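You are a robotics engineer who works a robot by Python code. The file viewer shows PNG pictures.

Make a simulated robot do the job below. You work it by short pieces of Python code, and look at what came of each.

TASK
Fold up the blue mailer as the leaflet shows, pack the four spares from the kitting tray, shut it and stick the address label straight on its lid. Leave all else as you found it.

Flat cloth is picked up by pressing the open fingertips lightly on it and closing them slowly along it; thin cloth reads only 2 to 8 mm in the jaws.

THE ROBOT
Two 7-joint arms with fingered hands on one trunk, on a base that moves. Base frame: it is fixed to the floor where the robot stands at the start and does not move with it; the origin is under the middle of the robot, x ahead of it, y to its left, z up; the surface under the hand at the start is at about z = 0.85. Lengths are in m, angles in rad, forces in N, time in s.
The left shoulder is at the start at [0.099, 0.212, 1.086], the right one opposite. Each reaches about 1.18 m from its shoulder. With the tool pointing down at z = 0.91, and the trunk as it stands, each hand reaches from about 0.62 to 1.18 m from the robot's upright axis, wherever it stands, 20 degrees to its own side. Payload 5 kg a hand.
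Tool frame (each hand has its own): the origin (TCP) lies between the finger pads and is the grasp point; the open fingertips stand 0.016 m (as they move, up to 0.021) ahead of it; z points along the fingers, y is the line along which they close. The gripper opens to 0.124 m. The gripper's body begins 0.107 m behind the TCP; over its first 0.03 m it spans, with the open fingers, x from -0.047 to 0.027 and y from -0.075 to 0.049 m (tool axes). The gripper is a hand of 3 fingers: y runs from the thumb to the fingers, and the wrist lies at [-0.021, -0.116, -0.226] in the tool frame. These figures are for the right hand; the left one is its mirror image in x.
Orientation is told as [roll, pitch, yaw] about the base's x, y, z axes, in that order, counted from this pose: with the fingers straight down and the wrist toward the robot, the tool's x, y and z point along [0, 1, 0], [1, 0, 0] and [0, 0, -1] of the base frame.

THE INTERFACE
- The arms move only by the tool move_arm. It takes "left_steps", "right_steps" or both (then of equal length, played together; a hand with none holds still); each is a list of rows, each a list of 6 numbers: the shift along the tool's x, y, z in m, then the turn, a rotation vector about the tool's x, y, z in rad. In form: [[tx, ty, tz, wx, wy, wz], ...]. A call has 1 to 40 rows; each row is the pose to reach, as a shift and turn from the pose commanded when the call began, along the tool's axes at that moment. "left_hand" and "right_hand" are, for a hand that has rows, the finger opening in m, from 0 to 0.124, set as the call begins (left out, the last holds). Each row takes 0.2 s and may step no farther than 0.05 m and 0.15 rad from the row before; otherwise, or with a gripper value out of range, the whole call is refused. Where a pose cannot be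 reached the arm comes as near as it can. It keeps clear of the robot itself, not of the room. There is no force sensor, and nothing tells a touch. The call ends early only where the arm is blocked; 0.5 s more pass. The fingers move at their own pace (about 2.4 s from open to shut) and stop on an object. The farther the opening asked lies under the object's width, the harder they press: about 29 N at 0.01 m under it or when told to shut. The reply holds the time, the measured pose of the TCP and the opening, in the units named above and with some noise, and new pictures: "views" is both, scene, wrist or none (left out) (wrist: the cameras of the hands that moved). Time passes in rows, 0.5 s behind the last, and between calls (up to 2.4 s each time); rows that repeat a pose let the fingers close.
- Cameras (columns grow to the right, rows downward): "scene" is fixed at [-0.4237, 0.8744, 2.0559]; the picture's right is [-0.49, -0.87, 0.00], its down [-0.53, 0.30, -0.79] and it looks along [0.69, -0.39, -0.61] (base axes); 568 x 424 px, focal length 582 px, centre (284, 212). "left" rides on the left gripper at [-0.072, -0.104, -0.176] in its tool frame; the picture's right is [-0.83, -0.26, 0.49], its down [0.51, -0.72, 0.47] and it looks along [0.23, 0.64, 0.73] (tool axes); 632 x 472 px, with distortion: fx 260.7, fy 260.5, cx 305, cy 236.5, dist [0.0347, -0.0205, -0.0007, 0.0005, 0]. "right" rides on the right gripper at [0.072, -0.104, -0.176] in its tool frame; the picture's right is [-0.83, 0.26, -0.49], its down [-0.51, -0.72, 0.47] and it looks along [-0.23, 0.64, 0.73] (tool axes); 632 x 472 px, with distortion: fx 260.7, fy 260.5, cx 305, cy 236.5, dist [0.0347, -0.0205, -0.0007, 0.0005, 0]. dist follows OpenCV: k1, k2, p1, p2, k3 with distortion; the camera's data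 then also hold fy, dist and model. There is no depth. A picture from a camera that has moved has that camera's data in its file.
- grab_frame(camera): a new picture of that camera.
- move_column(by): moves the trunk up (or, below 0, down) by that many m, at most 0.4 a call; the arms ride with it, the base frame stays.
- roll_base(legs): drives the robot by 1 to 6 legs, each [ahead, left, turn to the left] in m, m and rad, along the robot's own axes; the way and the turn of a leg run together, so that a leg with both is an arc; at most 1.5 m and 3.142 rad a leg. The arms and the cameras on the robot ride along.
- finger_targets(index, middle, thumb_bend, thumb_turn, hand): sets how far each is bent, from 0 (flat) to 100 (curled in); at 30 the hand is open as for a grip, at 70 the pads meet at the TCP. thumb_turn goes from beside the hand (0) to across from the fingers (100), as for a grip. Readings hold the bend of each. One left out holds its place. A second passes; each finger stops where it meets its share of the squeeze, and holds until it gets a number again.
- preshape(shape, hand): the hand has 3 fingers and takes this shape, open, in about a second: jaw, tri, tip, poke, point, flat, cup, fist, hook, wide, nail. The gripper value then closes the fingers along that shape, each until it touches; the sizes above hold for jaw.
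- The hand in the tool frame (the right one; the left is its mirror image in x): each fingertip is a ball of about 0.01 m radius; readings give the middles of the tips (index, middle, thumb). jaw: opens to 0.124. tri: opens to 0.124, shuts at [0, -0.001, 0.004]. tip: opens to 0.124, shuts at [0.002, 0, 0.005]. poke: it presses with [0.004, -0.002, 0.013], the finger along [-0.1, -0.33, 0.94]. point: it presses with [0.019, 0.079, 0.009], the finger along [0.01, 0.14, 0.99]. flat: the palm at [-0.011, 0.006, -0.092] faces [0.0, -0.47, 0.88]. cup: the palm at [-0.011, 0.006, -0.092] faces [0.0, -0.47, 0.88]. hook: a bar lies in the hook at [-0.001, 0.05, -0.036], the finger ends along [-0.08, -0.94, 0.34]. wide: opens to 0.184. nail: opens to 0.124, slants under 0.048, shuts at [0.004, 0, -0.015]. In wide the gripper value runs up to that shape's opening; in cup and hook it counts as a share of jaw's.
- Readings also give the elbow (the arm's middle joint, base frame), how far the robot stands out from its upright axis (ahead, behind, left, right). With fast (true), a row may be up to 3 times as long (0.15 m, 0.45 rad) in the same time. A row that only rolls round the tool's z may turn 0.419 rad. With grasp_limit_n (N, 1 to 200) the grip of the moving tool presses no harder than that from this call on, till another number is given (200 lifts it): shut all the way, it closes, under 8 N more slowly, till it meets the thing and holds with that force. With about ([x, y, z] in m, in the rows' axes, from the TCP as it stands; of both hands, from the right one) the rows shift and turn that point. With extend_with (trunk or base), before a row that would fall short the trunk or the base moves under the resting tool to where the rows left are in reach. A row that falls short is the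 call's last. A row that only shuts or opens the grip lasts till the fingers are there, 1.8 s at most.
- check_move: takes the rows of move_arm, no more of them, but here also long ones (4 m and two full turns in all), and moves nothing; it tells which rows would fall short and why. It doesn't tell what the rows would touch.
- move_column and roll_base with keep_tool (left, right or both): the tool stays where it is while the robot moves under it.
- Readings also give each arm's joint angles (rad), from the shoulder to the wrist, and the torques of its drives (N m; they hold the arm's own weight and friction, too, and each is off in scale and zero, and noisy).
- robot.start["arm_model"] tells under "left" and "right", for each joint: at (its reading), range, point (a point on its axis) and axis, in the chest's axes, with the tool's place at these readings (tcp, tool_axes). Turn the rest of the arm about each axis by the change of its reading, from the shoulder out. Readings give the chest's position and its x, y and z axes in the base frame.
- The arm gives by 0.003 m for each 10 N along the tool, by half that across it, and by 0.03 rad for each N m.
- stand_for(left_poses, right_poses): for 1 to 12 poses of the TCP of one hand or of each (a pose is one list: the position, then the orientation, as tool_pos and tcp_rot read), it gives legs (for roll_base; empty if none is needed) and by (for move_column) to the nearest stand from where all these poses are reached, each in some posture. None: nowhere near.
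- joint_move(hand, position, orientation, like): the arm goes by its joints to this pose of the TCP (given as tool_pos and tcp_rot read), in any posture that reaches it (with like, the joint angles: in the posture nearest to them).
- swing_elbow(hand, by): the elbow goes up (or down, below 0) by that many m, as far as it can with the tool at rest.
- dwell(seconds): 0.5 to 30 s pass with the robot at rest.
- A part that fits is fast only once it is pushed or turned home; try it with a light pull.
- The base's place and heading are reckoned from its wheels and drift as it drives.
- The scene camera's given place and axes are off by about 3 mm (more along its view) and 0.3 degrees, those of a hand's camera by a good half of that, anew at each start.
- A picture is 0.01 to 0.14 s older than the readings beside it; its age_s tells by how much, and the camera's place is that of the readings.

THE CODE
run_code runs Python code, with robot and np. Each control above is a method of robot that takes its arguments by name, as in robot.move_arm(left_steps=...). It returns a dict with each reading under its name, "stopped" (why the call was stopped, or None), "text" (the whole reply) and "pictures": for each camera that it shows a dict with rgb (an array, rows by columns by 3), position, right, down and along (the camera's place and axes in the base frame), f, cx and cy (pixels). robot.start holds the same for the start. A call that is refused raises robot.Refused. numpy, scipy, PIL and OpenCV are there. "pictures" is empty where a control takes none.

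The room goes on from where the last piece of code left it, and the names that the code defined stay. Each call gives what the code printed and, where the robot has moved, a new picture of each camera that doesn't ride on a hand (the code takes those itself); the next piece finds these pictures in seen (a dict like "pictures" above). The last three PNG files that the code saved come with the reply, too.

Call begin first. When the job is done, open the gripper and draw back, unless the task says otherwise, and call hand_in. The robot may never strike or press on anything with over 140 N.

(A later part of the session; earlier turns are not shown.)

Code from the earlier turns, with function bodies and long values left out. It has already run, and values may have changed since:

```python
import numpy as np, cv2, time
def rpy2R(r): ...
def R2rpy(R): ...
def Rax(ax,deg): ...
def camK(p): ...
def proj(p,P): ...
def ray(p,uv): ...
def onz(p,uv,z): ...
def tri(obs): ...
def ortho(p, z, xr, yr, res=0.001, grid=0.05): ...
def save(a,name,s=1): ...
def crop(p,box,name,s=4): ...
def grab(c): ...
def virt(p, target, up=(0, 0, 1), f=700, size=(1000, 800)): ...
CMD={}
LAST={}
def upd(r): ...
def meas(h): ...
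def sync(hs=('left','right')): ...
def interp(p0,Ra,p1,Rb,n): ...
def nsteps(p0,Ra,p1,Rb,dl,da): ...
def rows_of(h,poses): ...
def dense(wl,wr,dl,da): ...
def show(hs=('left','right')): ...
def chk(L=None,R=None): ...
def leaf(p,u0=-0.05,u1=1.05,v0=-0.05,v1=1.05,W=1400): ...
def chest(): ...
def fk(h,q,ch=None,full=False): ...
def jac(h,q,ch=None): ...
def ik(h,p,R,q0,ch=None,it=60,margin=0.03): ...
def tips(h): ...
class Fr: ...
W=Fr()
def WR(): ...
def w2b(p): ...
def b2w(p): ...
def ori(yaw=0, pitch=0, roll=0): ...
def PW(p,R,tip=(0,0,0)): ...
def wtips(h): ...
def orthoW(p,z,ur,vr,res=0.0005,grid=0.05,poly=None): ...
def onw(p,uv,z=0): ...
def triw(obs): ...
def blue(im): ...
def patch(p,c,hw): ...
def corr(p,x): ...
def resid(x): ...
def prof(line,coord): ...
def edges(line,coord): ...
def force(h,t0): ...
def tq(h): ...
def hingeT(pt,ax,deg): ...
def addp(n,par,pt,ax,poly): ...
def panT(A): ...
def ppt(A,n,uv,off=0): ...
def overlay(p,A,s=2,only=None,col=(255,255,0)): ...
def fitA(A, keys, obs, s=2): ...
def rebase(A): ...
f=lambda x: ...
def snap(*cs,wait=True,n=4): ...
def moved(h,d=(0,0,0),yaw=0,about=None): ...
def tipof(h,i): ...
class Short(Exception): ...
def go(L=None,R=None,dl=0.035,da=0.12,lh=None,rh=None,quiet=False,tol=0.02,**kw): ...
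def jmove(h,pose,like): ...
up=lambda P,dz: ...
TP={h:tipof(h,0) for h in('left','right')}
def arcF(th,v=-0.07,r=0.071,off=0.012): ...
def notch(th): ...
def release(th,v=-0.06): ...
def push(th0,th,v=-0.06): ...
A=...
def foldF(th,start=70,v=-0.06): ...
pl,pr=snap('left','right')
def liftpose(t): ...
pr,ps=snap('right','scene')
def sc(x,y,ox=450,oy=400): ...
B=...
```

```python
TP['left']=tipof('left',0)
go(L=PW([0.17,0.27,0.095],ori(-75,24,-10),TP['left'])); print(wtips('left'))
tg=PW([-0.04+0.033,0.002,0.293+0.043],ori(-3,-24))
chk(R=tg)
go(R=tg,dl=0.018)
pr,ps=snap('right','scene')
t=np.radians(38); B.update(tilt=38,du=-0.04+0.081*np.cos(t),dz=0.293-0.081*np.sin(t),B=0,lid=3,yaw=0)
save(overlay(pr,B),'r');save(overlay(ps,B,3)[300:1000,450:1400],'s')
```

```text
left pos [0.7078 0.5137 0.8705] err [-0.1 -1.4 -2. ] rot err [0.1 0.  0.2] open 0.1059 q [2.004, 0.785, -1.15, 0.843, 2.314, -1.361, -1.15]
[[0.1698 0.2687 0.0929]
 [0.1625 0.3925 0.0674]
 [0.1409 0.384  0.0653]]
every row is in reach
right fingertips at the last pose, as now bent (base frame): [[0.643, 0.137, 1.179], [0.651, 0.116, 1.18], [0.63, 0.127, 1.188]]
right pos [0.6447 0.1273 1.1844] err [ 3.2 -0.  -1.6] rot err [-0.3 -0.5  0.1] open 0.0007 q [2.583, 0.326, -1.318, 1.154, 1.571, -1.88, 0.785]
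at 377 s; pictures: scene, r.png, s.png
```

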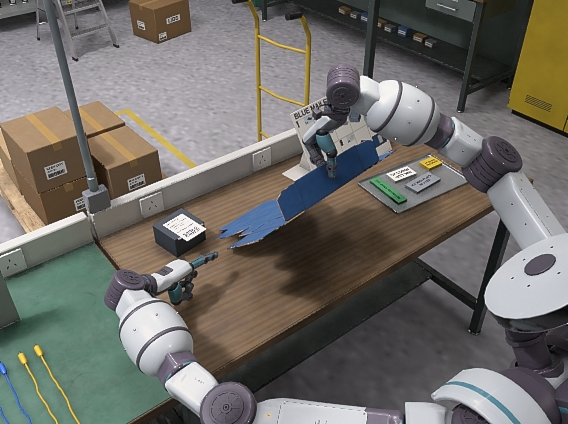

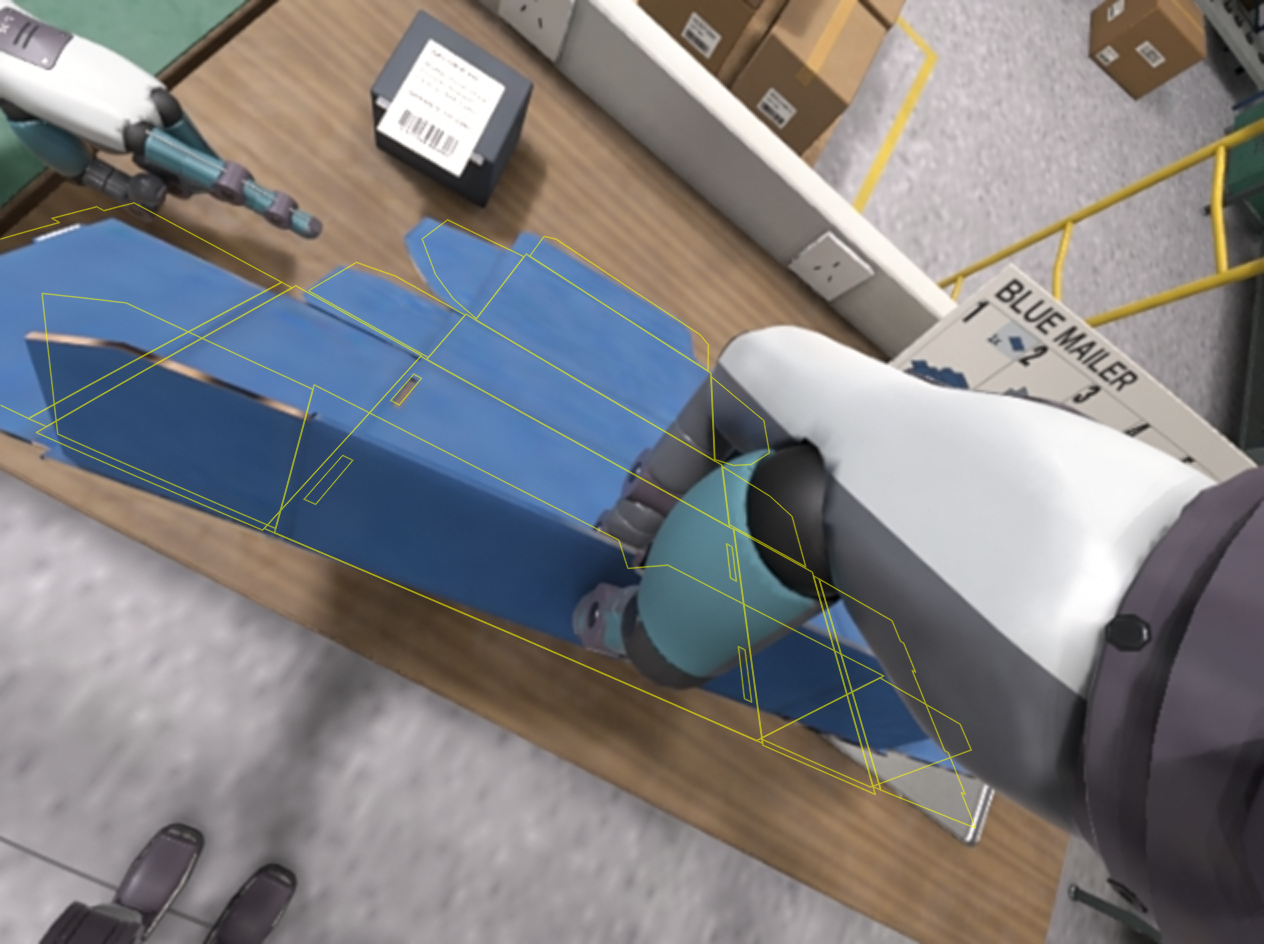

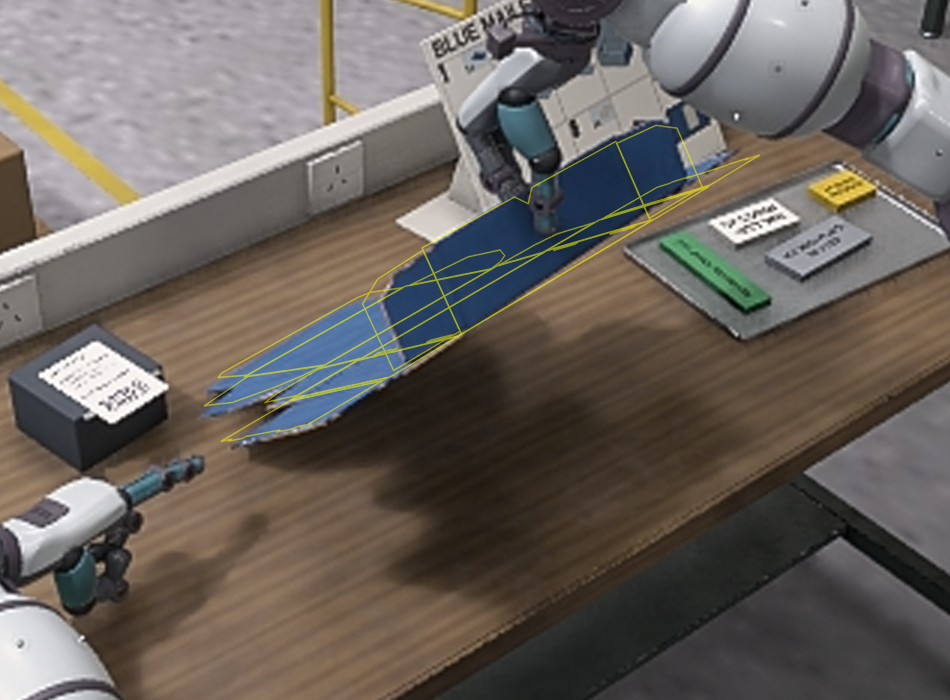

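```python
B=fitA(B,['du','dv','dz','yaw','tilt','lid'],[(pr,'lid',(.289,.188),(426,218)),(pr,'lid',(.23,.188),(405,237)),(pr,'B',(.145,.2015),(337,266)),(pr,'base',(.0435,.1215),(406,392)),(pr,'F',(-.162,.124),(310,417)),(ps,'lid',(.289,.188),sc(200,415,450,300)),(ps,'F',(-.162,.124),sc(423,256,450,300)),(ps,'F',(-.162,-.124),sc(616,143,450,300))])
c=ppt(B,'base',(-.081,0)); print(c)
# new frame: blank's yaw, front crease comes down 4 cm nearer than it hangs now
Q=Rax('z',B['yaw']); o=c+Q@np.array([0.04,0,0]); Wold=(W.o.copy(),W.yaw)
W.o=w2b([o[0],o[1],0]); W.yaw+=B['yaw']; d=Q.T@(np.array([B['du'],B['dv'],0])-[o[0],o[1],0]); B.update(du=d[0],dv=d[1],yaw=0); print(W.o,W.yaw,B)
for n,uv in [('base',(-.081,0)),('base',(.081,.124)),('B',(.162,.124)),('lid',(.21,.11)),('lid',(.23,.188)),('tuck',(.395,.1))]: print(n,uv,ppt(B,n,uv))
def arcB(th,a=0.06,dl=None,v=0.10,off=0.012):
    if dl is None: dl=30*a/(a+0.081)
    t=np.radians(th); s_=np.radians(th+dl)
    return np.array([0.081+0.081*np.cos(t)+a*np.cos(s_)+off*np.sin(s_),v,0.001+0.081*np.sin(t)+a*np.sin(s_)-off*np.cos(s_)])
RB=ori(-87,26,-10)
chk(L=[PW([0.19,0.25,0.088],RB,TP['left']),PW([0.19,0.10,0.088],RB,TP['left'])]+[PW(arcB(t),RB,TP['left']) for t in (35,60,90,122)])
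print([arcB(t) for t in (30,35,60,90,122)], b2w(meas('right')[0]))
```

```text
{'du': 0.0279, 'dv': 0.0042, 'dz': 0.2387, 'yaw': 4.0423, 'tilt': 35.8937, 'lid': -0.5358} res px [ 0.8 -0.1 -0.4  0.2  2.1 -0.8 -2.1  1.1  0.  -0.3 -0.9  0.8  2.7 -0.2 -2.2 -0.6]
[-0.037  -0.0004  0.287 ]
[0.6511 0.1301 0.85  ] 17.695899999999998 {'F': 89, 'du': np.float64(0.025032311670651494), 'dv': np.float64(-1.3993176420893915e-19), 'yaw': 0, 'tilt': 35.8937, 'dz': 0.2387, 'B': 0, 'lid': -0.5358, 'tuck': 2}
base (-0.081, 0) [-0.04  -0.     0.287]
base (0.081, 0.124) [0.0912 0.124  0.192 ]
B (0.162, 0.124) [0.1569 0.124  0.1445]
lid (0.21, 0.11) [0.1955 0.11   0.116 ]
lid (0.23, 0.188) [0.2116 0.188  0.1042]
tuck (0.395, 0.1) [0.3458 0.1    0.0083]
every row is in reach
left fingertips at the last pose, as now bent (base frame): [[0.625, 0.228, 0.971], [0.605, 0.349, 0.942], [0.585, 0.337, 0.94]]
[array([0.2033, 0.1   , 0.0734]), array([0.1966, 0.1   , 0.0838]), array([0.1507, 0.1   , 0.1249]), array([0.0794, 0.1   , 0.1432]), array([0.0043, 0.1   , 0.1207])] [-0.0071  0.0005  0.3348]
at 377 s; pictures: scene
```

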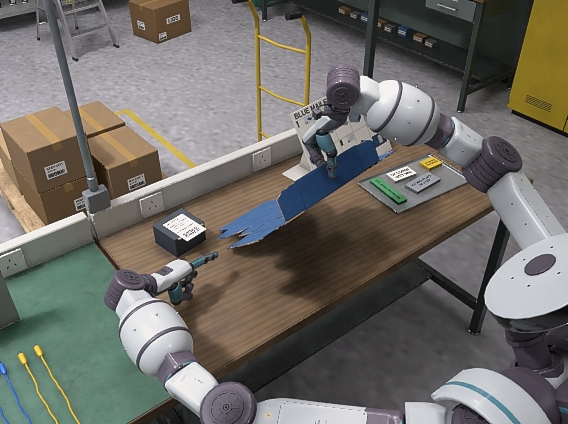

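```python
go(L=[PW([0.185,0.25,0.086],RB,TP['left']),PW([0.185,0.095,0.086],RB,TP['left'])],dl=0.02)
go(R=CMD['right'],rh=0.0,grasp_limit_n=28,quiet=True)
def low(t):
    a=np.radians(40.2-60.2*t); rr=0.294-0.011*t; c=np.array([0.185-rr*np.cos(a),0.001,0.097+rr*np.sin(a)])
    ph=36-55*t
    return PW(c+0.056*np.array([np.sin(np.radians(ph)),0,np.cos(np.radians(ph))]),ori(-7+7*min(1,t*1.2),12-ph+ (-4*t)))
chk(R=[low(t) for t in (0.25,0.5,0.75,1)])
go(R=[low(t) for t in np.linspace(0.05,0.65,13)],dl=0.02)
pl,pr,ps=snap('left','right','scene')
save(pr['rgb'],'r',2);save(ps['rgb'][100:350,150:470],'s',3)
```

```text
left pos [0.7674 0.3656 0.8592] err [-1.3  0.7 -1.1] rot err [0.  0.3 0.1] open 0.1059 q [2.028, 0.543, -1.185, 0.717, 2.325, -1.349, -1.19]
every row is in reach
right fingertips at the last pose, as now bent (base frame): [[0.561, 0.112, 0.899], [0.57, 0.09, 0.902], [0.549, 0.099, 0.893]]
right pos [0.5559 0.1016 1.0075] err [ 1.9  1.4 -0.9] rot err [-0.2  0.   0.1] open 0.0001 q [2.37, 0.726, -1.386, 2.11, 1.052, -1.48, 1.222]
at 383 s; pictures: scene, r.png, s.png
```

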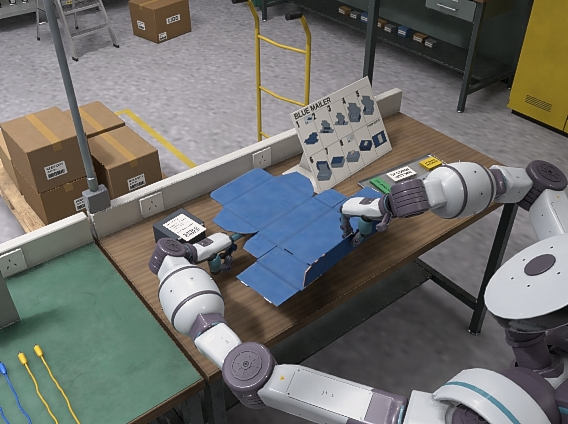

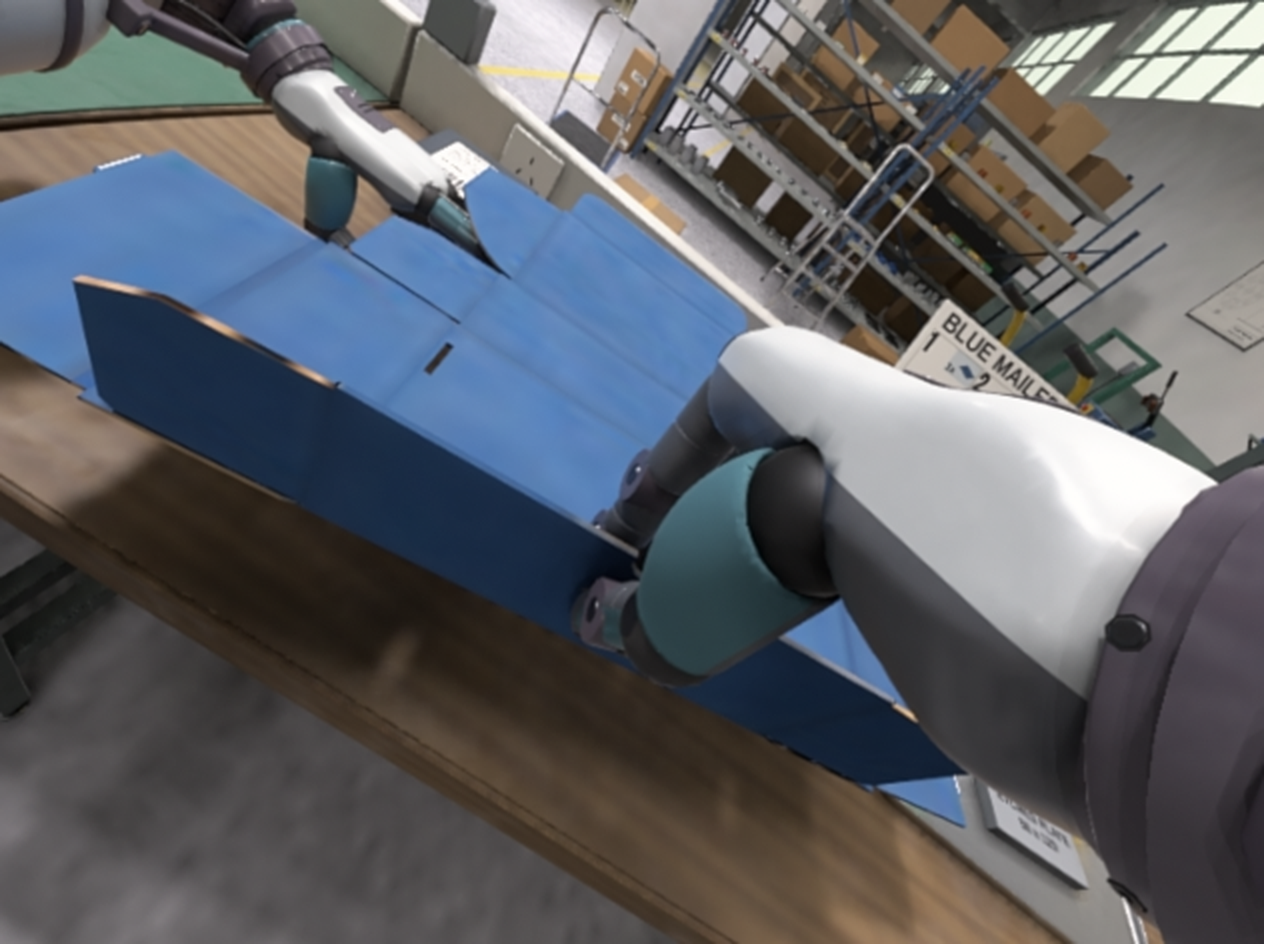

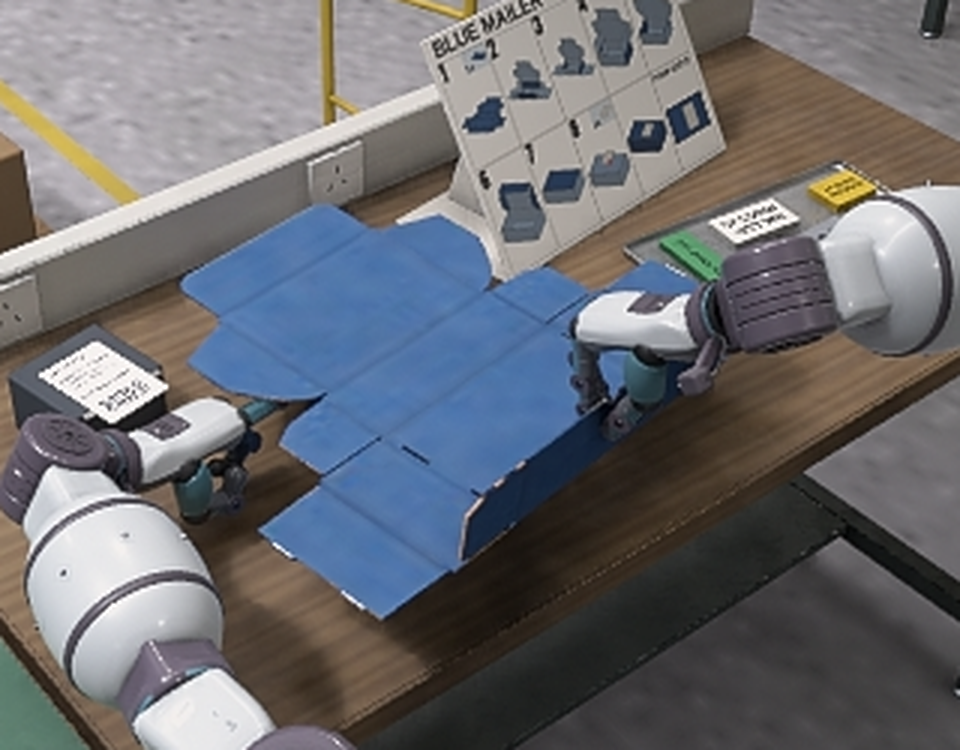

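```python
go(R=[low(t) for t in np.linspace(0.7,0.99,6)],dl=0.012)
go(R=CMD['right'],rh=0.05,quiet=True)
p_,R_=CMD['right']
go(R=[(p_-R_[:,2]*0.05,R_),PW([-0.07,-0.04,0.16],ori(20,10))],quiet=True)
go(R=PW([-0.03,-0.07,0.13],ori(70,0)),rh=0.124)
pl,pr,ps=snap('left','right','scene')
t=np.radians(20); B=dict(F=89,tilt=-20,du=-0.081+0.081*np.cos(t),dz=0.081*np.sin(t))
save(overlay(pr,B),'r');save(overlay(ps,B,3)[300:1000,450:1400],'s')
```

```text
right pos [0.5575 0.1043 0.9059] err [ 1.8  3.6 -0.2] rot err [-0.2 -0.1 -0.2] open 0.0001 q [2.166, 0.801, -1.522, 2.3, 0.457, -1.361, 1.424]
right pos [0.6464 0.0573 0.9792] err [ 2.7  3.  -0.8] rot err [ 0.   0.1 -0.1] open 0.1171 q [2.25, 0.696, -1.314, 1.503, 1.932, -1.307, -0.592]
at 395 s; pictures: scene, r.png, s.png
```

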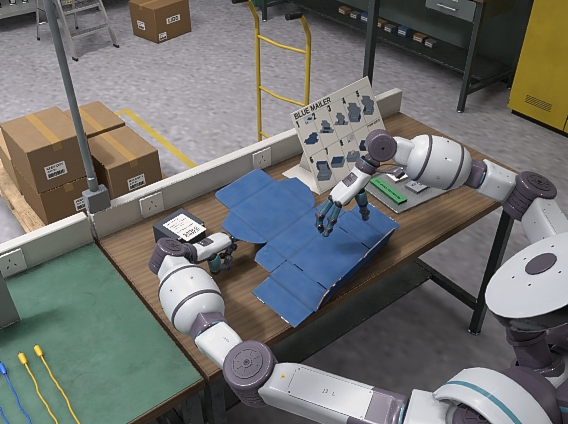

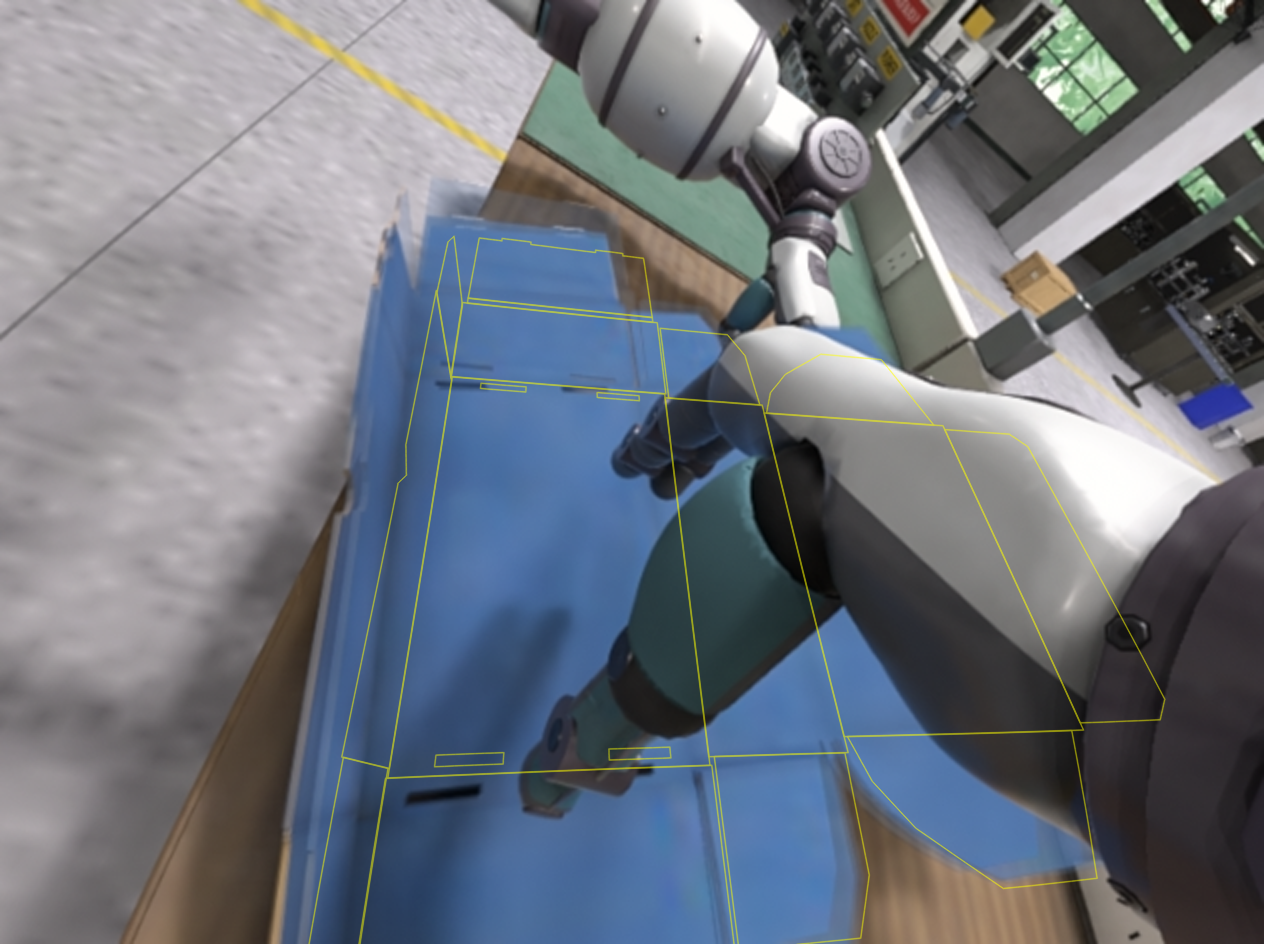

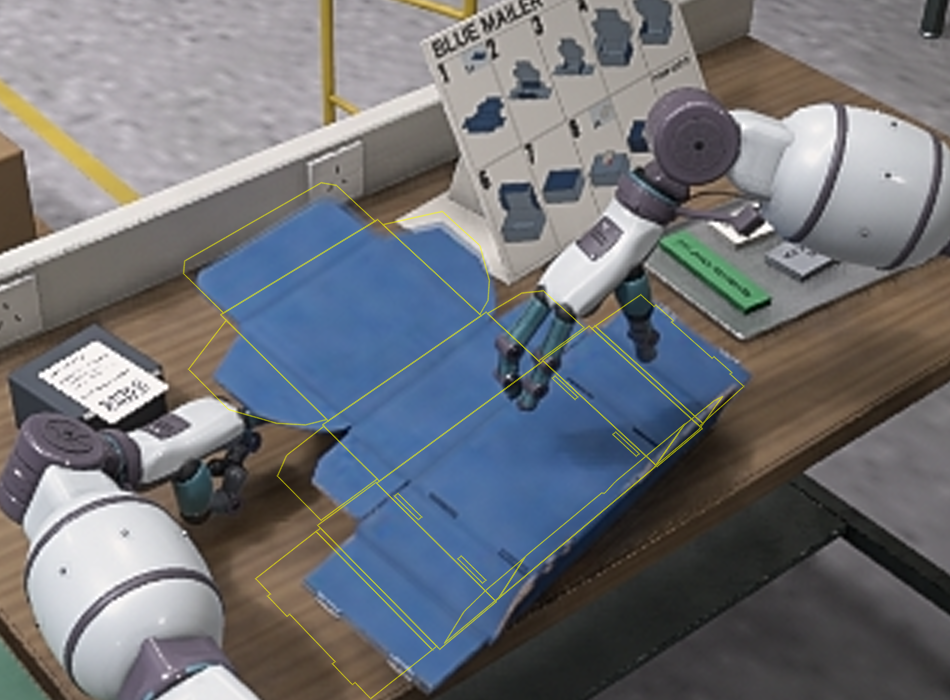

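```python
p0=snap('right',wait=False,n=1)
go(R=[PW([-0.025,-0.05,0.085],ori(82,0)),PW([-0.025,-0.05,0.025],ori(82,0)),PW([-0.025,-0.05,0.010],ori(82,0))],dl=0.012)
pl,pr,ps=snap('left','right','scene')
B=dict(F=89,du=-0.02,dv=-0.02,B=35,lid=5)
save(p0['rgb'],'a',1);save(overlay(pr,B),'r');save(overlay(ps,B,3)[300:1000,450:1400],'s')
```

```text
right pos [0.6448 0.077  0.8663] err [2.4 2.2 6.3] rot err [ 1.3 -0.3 -0.2] open 0.117 q [2.117, 0.658, -1.349, 1.466, 1.962, -1.258, -0.866]
at 403 s; pictures: scene, a.png, r.png, s.png
```

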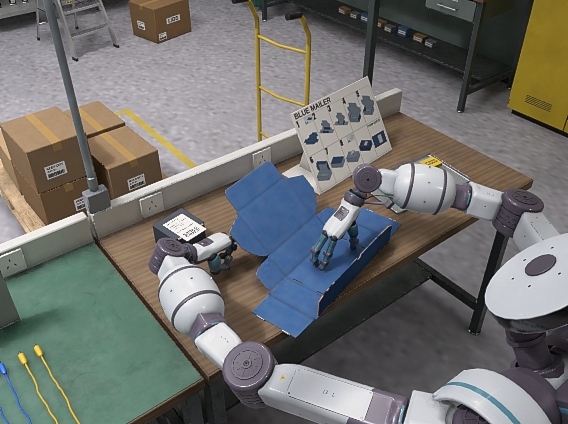

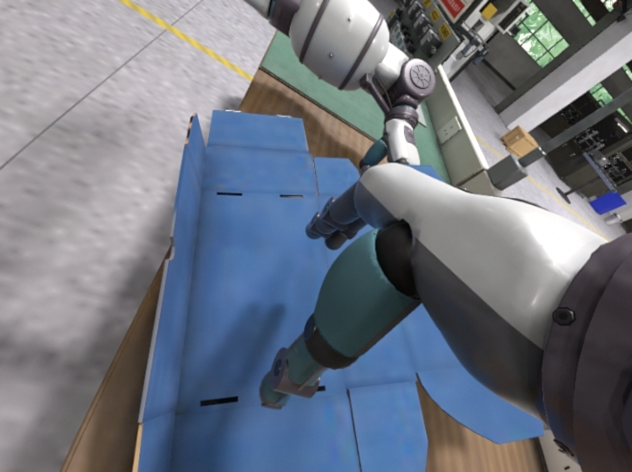

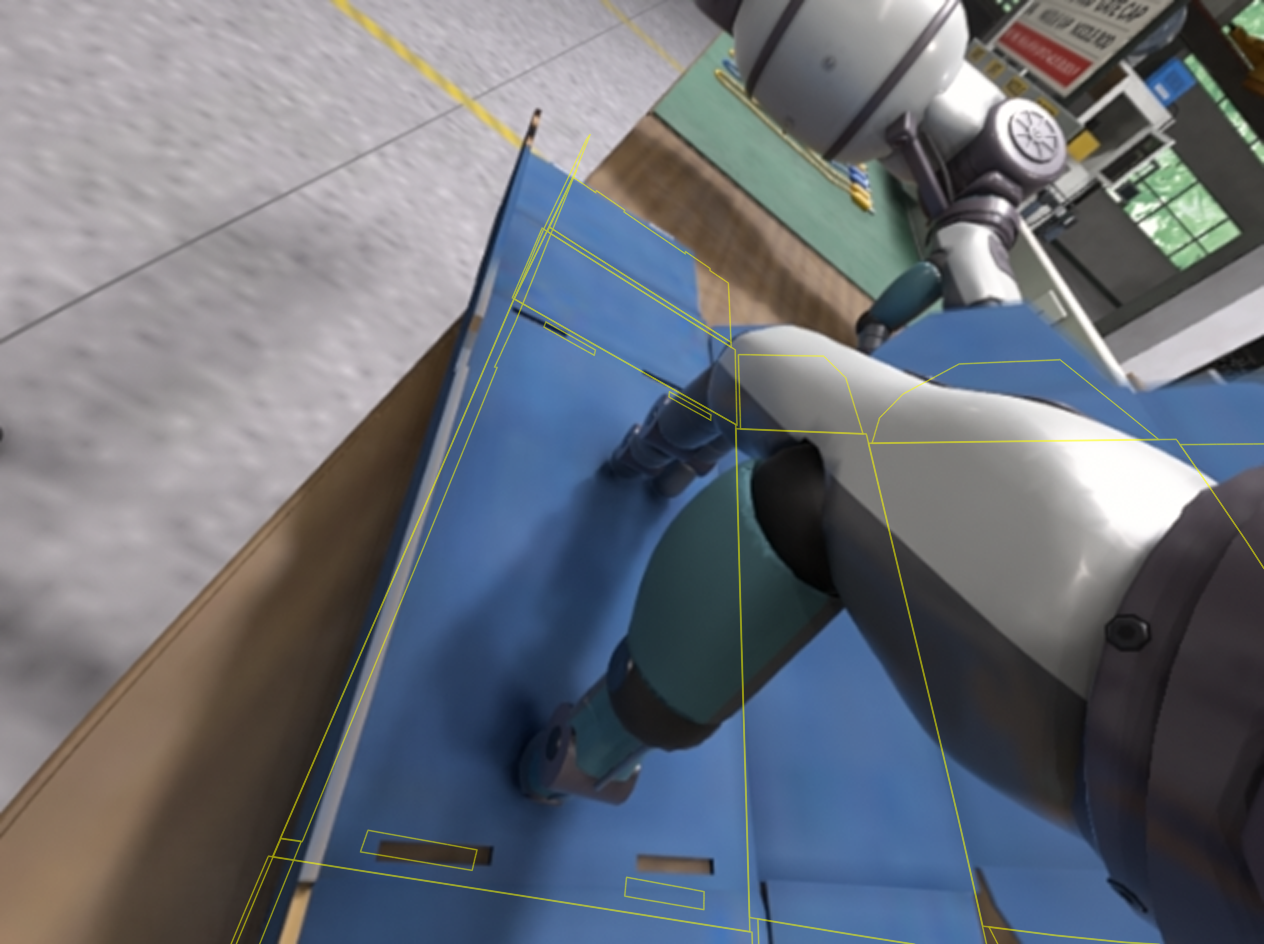

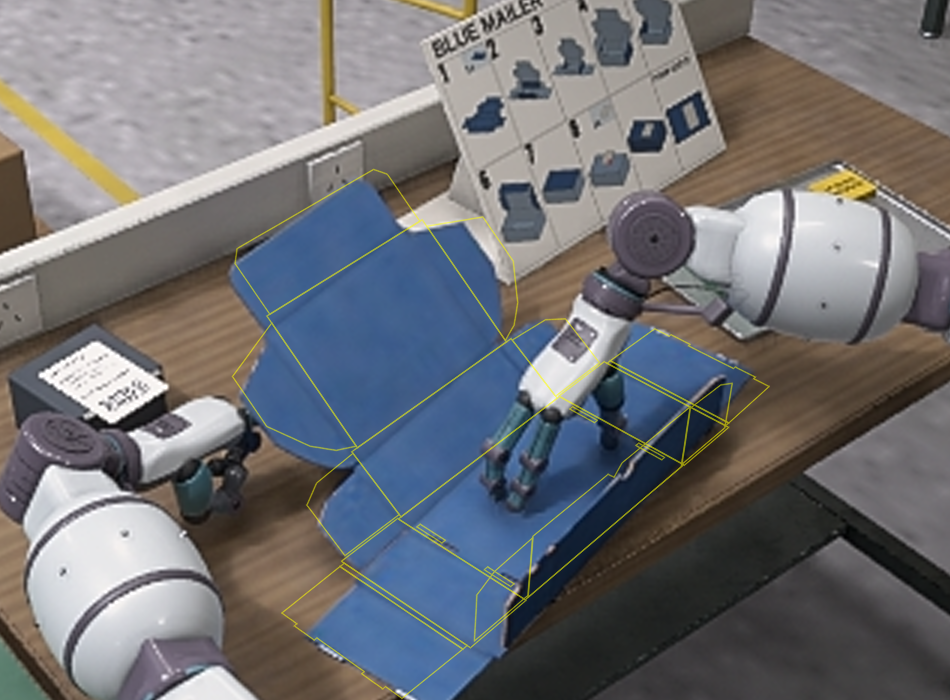

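```python
B=fitA(B,['du','dv','yaw','B','lid','wL','F'],[(pr,'base',(-.0435,-.1215),(435,853)),(pr,'base',(.0435,-.1215),(675,864)),(pr,'base',(-.0435,.1215),(540,323)),(pr,'base',(.083,-.127),(765,882)),(pr,'B',(.163,-.12),(978,868)),(pr,'F',(-.162,-.124),(308,882)),(pr,'F',(-.162,.011),(478,318)),(pr,'wL',(.289,.188),(1025,305)),(pr,'wL',(.23,.188),(938,310)),(ps,'lid',(.313,-.116),sc(400,232,450,300)),(ps,'lid',(.313,.116),sc(265,337,450,300))])
A=B; rebase(A); print(wtips('left'),wtips('right'))
save(overlay(pr,A),'r');save(overlay(ps,A,3)[300:1100,450:1400],'s')
```

```text
{'du': -0.0276, 'dv': -0.0164, 'yaw': 5.9321, 'B': 35.1047, 'lid': 2.8187, 'wL': 11.0925, 'F': 87.2356} res px [ 1.3  0.5  1.3 -0.1 -0.8 -0.2 -1.4  1.8  1.   3.   0.5 -0.9 -0.  -2.1  1.  -1.5 -4.  -0.   0.7  2.4 -1.1  3.4]
W [0.6297 0.1061 0.85  ] 23.628
[[0.2338 0.0877 0.0911]
 [0.2522 0.208  0.0562]
 [0.2297 0.2055 0.0551]] [[ 0.0113  0.0365  0.0144]
 [ 0.0351  0.0345  0.0137]
 [-0.0145 -0.1028  0.0122]]
at 403 s; pictures: r.png, s.png
```

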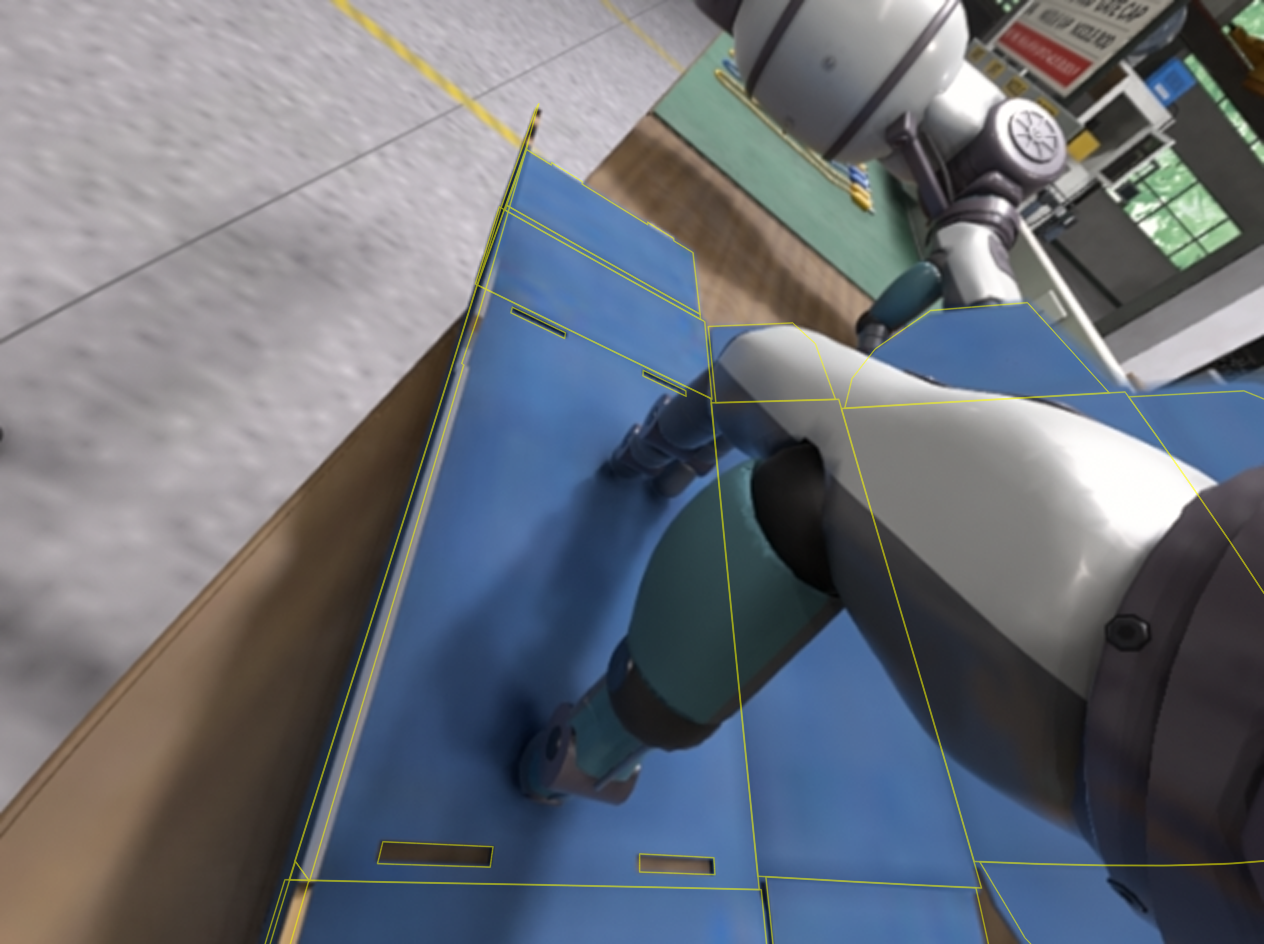

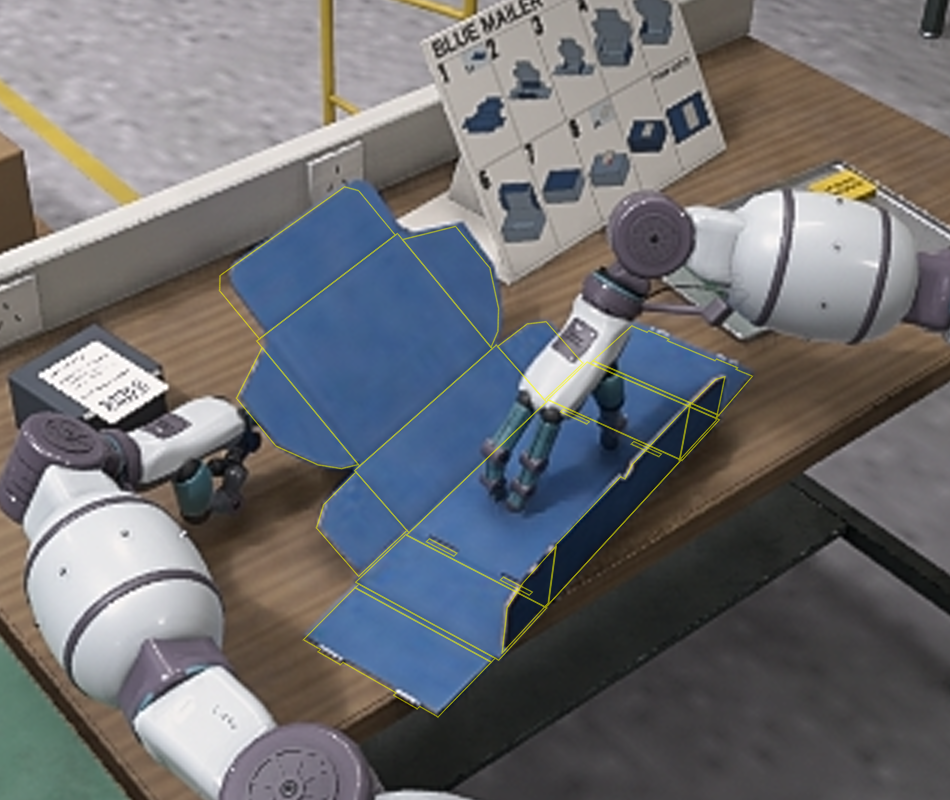

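```python
RB=ori(-90,33,-10)
path=[PW(arcB(40,0.09,7,0.088),ori(-92,28,-10),TP['left']),PW(arcB(48,0.09,9,0.088),RB,TP['left'])]+[PW(arcB(t,0.09,d,0.088),RB,TP['left']) for t,d in ((56,10),(64,12),(72,13),(80,14))]
chk(L=path)
go(L=path,dl=0.015)
pl,pr,ps=snap('left','right','scene')
A.update(B=80,lid=14,wL=5)
save(overlay(pl,A),'l');save(overlay(pr,A),'r');save(overlay(ps,A,3)[300:1100,450:1400],'s')
```

```text
every row is in reach
left fingertips at the last pose, as now bent (base frame): [[0.678, 0.226, 1.017], [0.66, 0.344, 0.978], [0.641, 0.33, 0.976]]
left pos [0.6543 0.3039 0.9346] err [-0.5  0.1 -0.5] rot err [-0.   0.1  0.4] open 0.111 q [1.936, 0.866, -1.131, 1.433, 2.358, -0.981, -0.888]
at 411 s; pictures: scene, l.png, r.png, s.png
```

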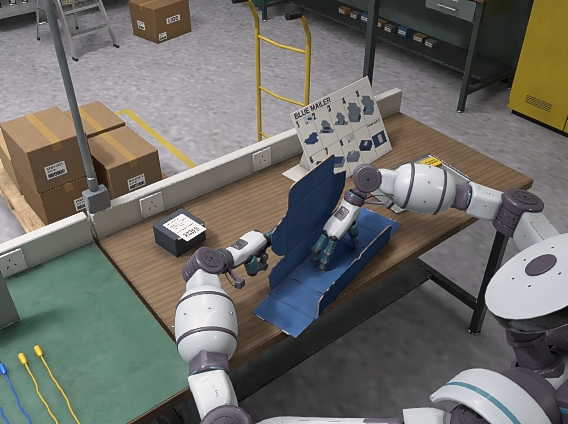

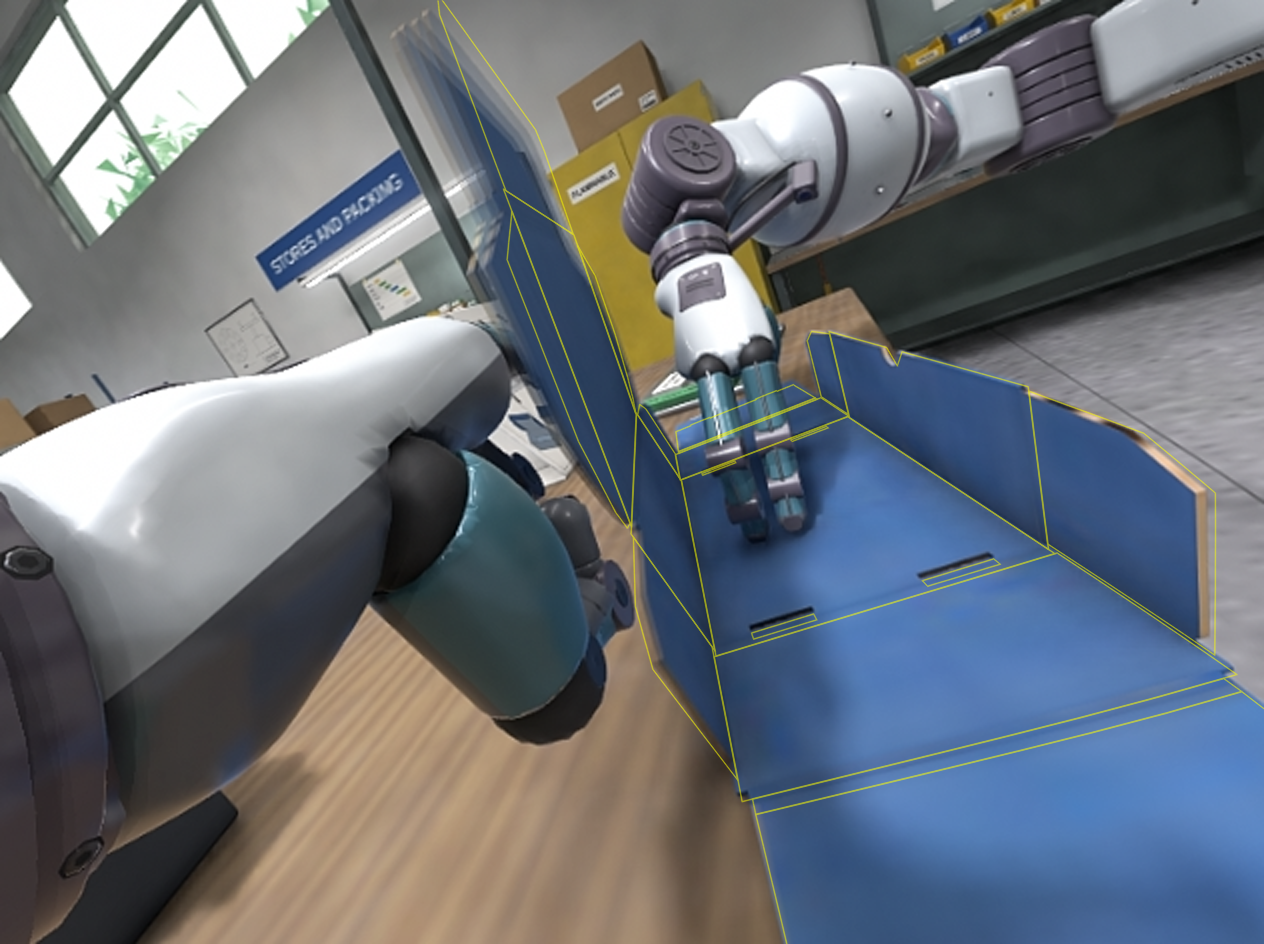

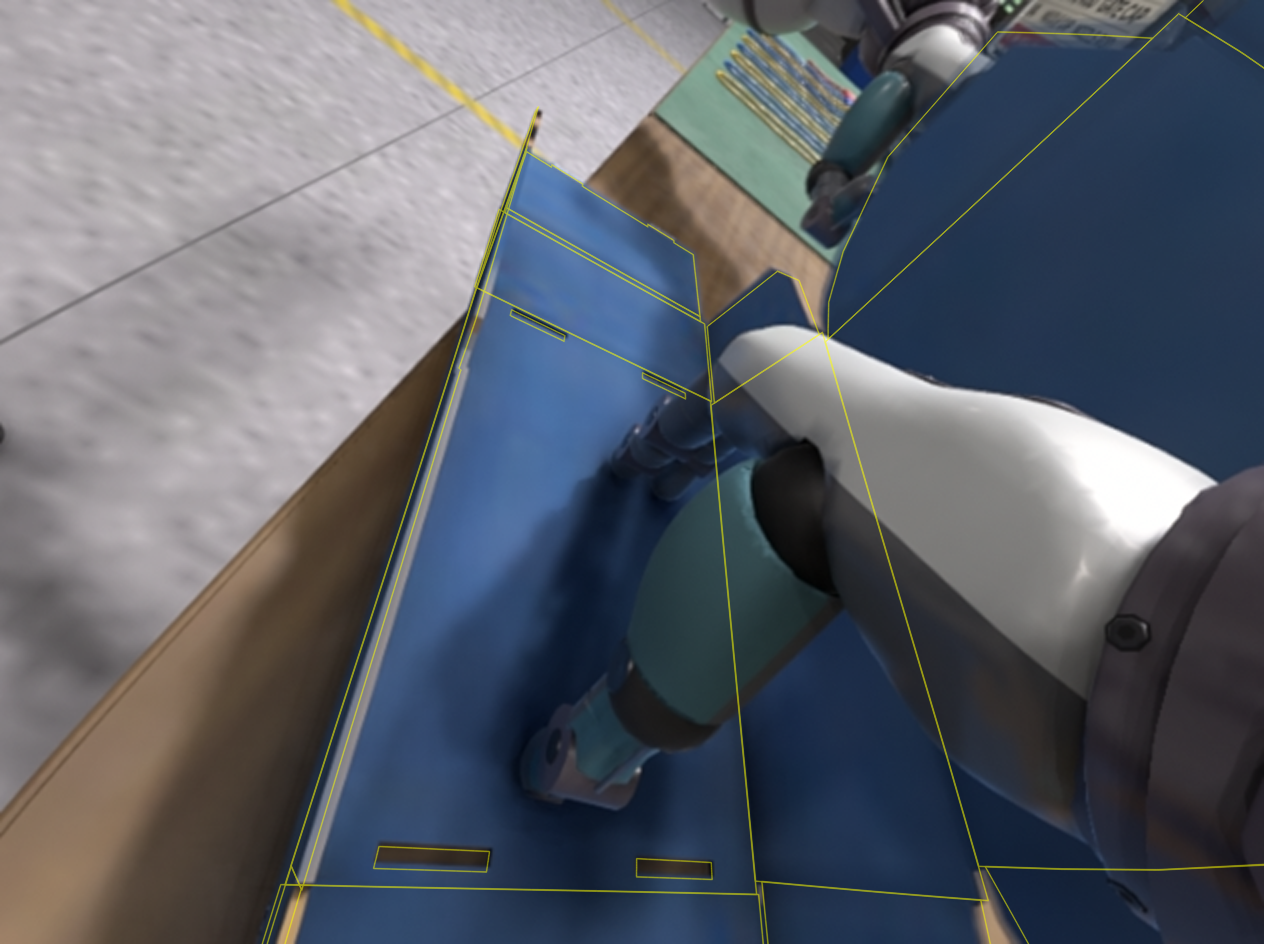

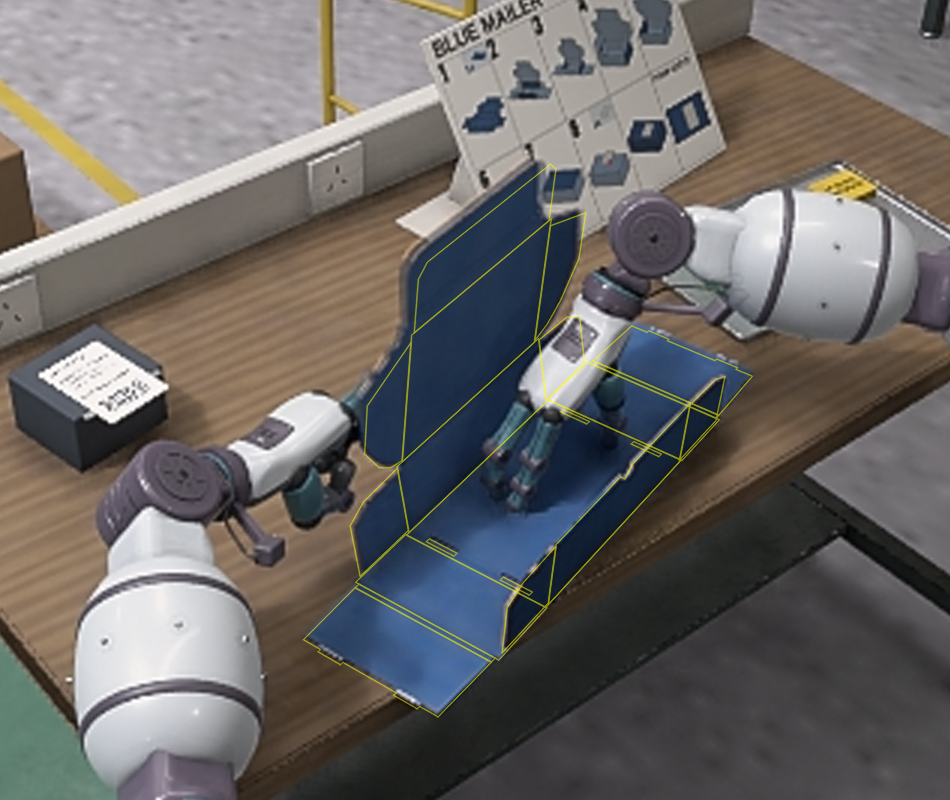

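```python
go(L=[PW(arcB(t,0.09,d,0.088),RB,TP['left']) for t,d in ((72,11),(64,8),(56,4),(48,0),(40,0))],dl=0.015,quiet=True)
upd(robot.dwell(seconds=2))
p0=snap('right')
go(R=[moved('right',(0,0,0.03)),PW([0.0,-0.06,0.13],ori(70,0)),PW([0.0,-0.25,0.13],ori(0,0))],rh=0.10,quiet=True)
go(R=PW([0.0,-0.252,0.035],ori(0,0)),quiet=True); t0=tq('right')
go(R=PW([0.0,-0.252,0.007],ori(0,0)),dl=0.008); print(force('right',t0),wtips('right'))
pl,pr,ps=snap('left','right','scene')
A.update(B=48,lid=0,wL=0)
save(overlay(p0,A),'a');save(overlay(pr,A),'r');save(overlay(ps,A,3)[300:1100,450:1400],'s')
```

```text
right pos [ 0.7349 -0.1218  0.8683] err [ 4.2  3.  11.3] rot err [-0.1 -0.6 -0. ] open 0.0996 q [2.236, 0.969, -1.532, 1.655, 1.299, -1.025, 0.473]
[  0.6612  -0.2519 -18.6656] [[ 0.0659 -0.2422  0.0142]
 [ 0.065  -0.2674  0.0148]
 [-0.056  -0.2514  0.0144]]
at 426 s; pictures: scene, a.png, r.png, s.png
```

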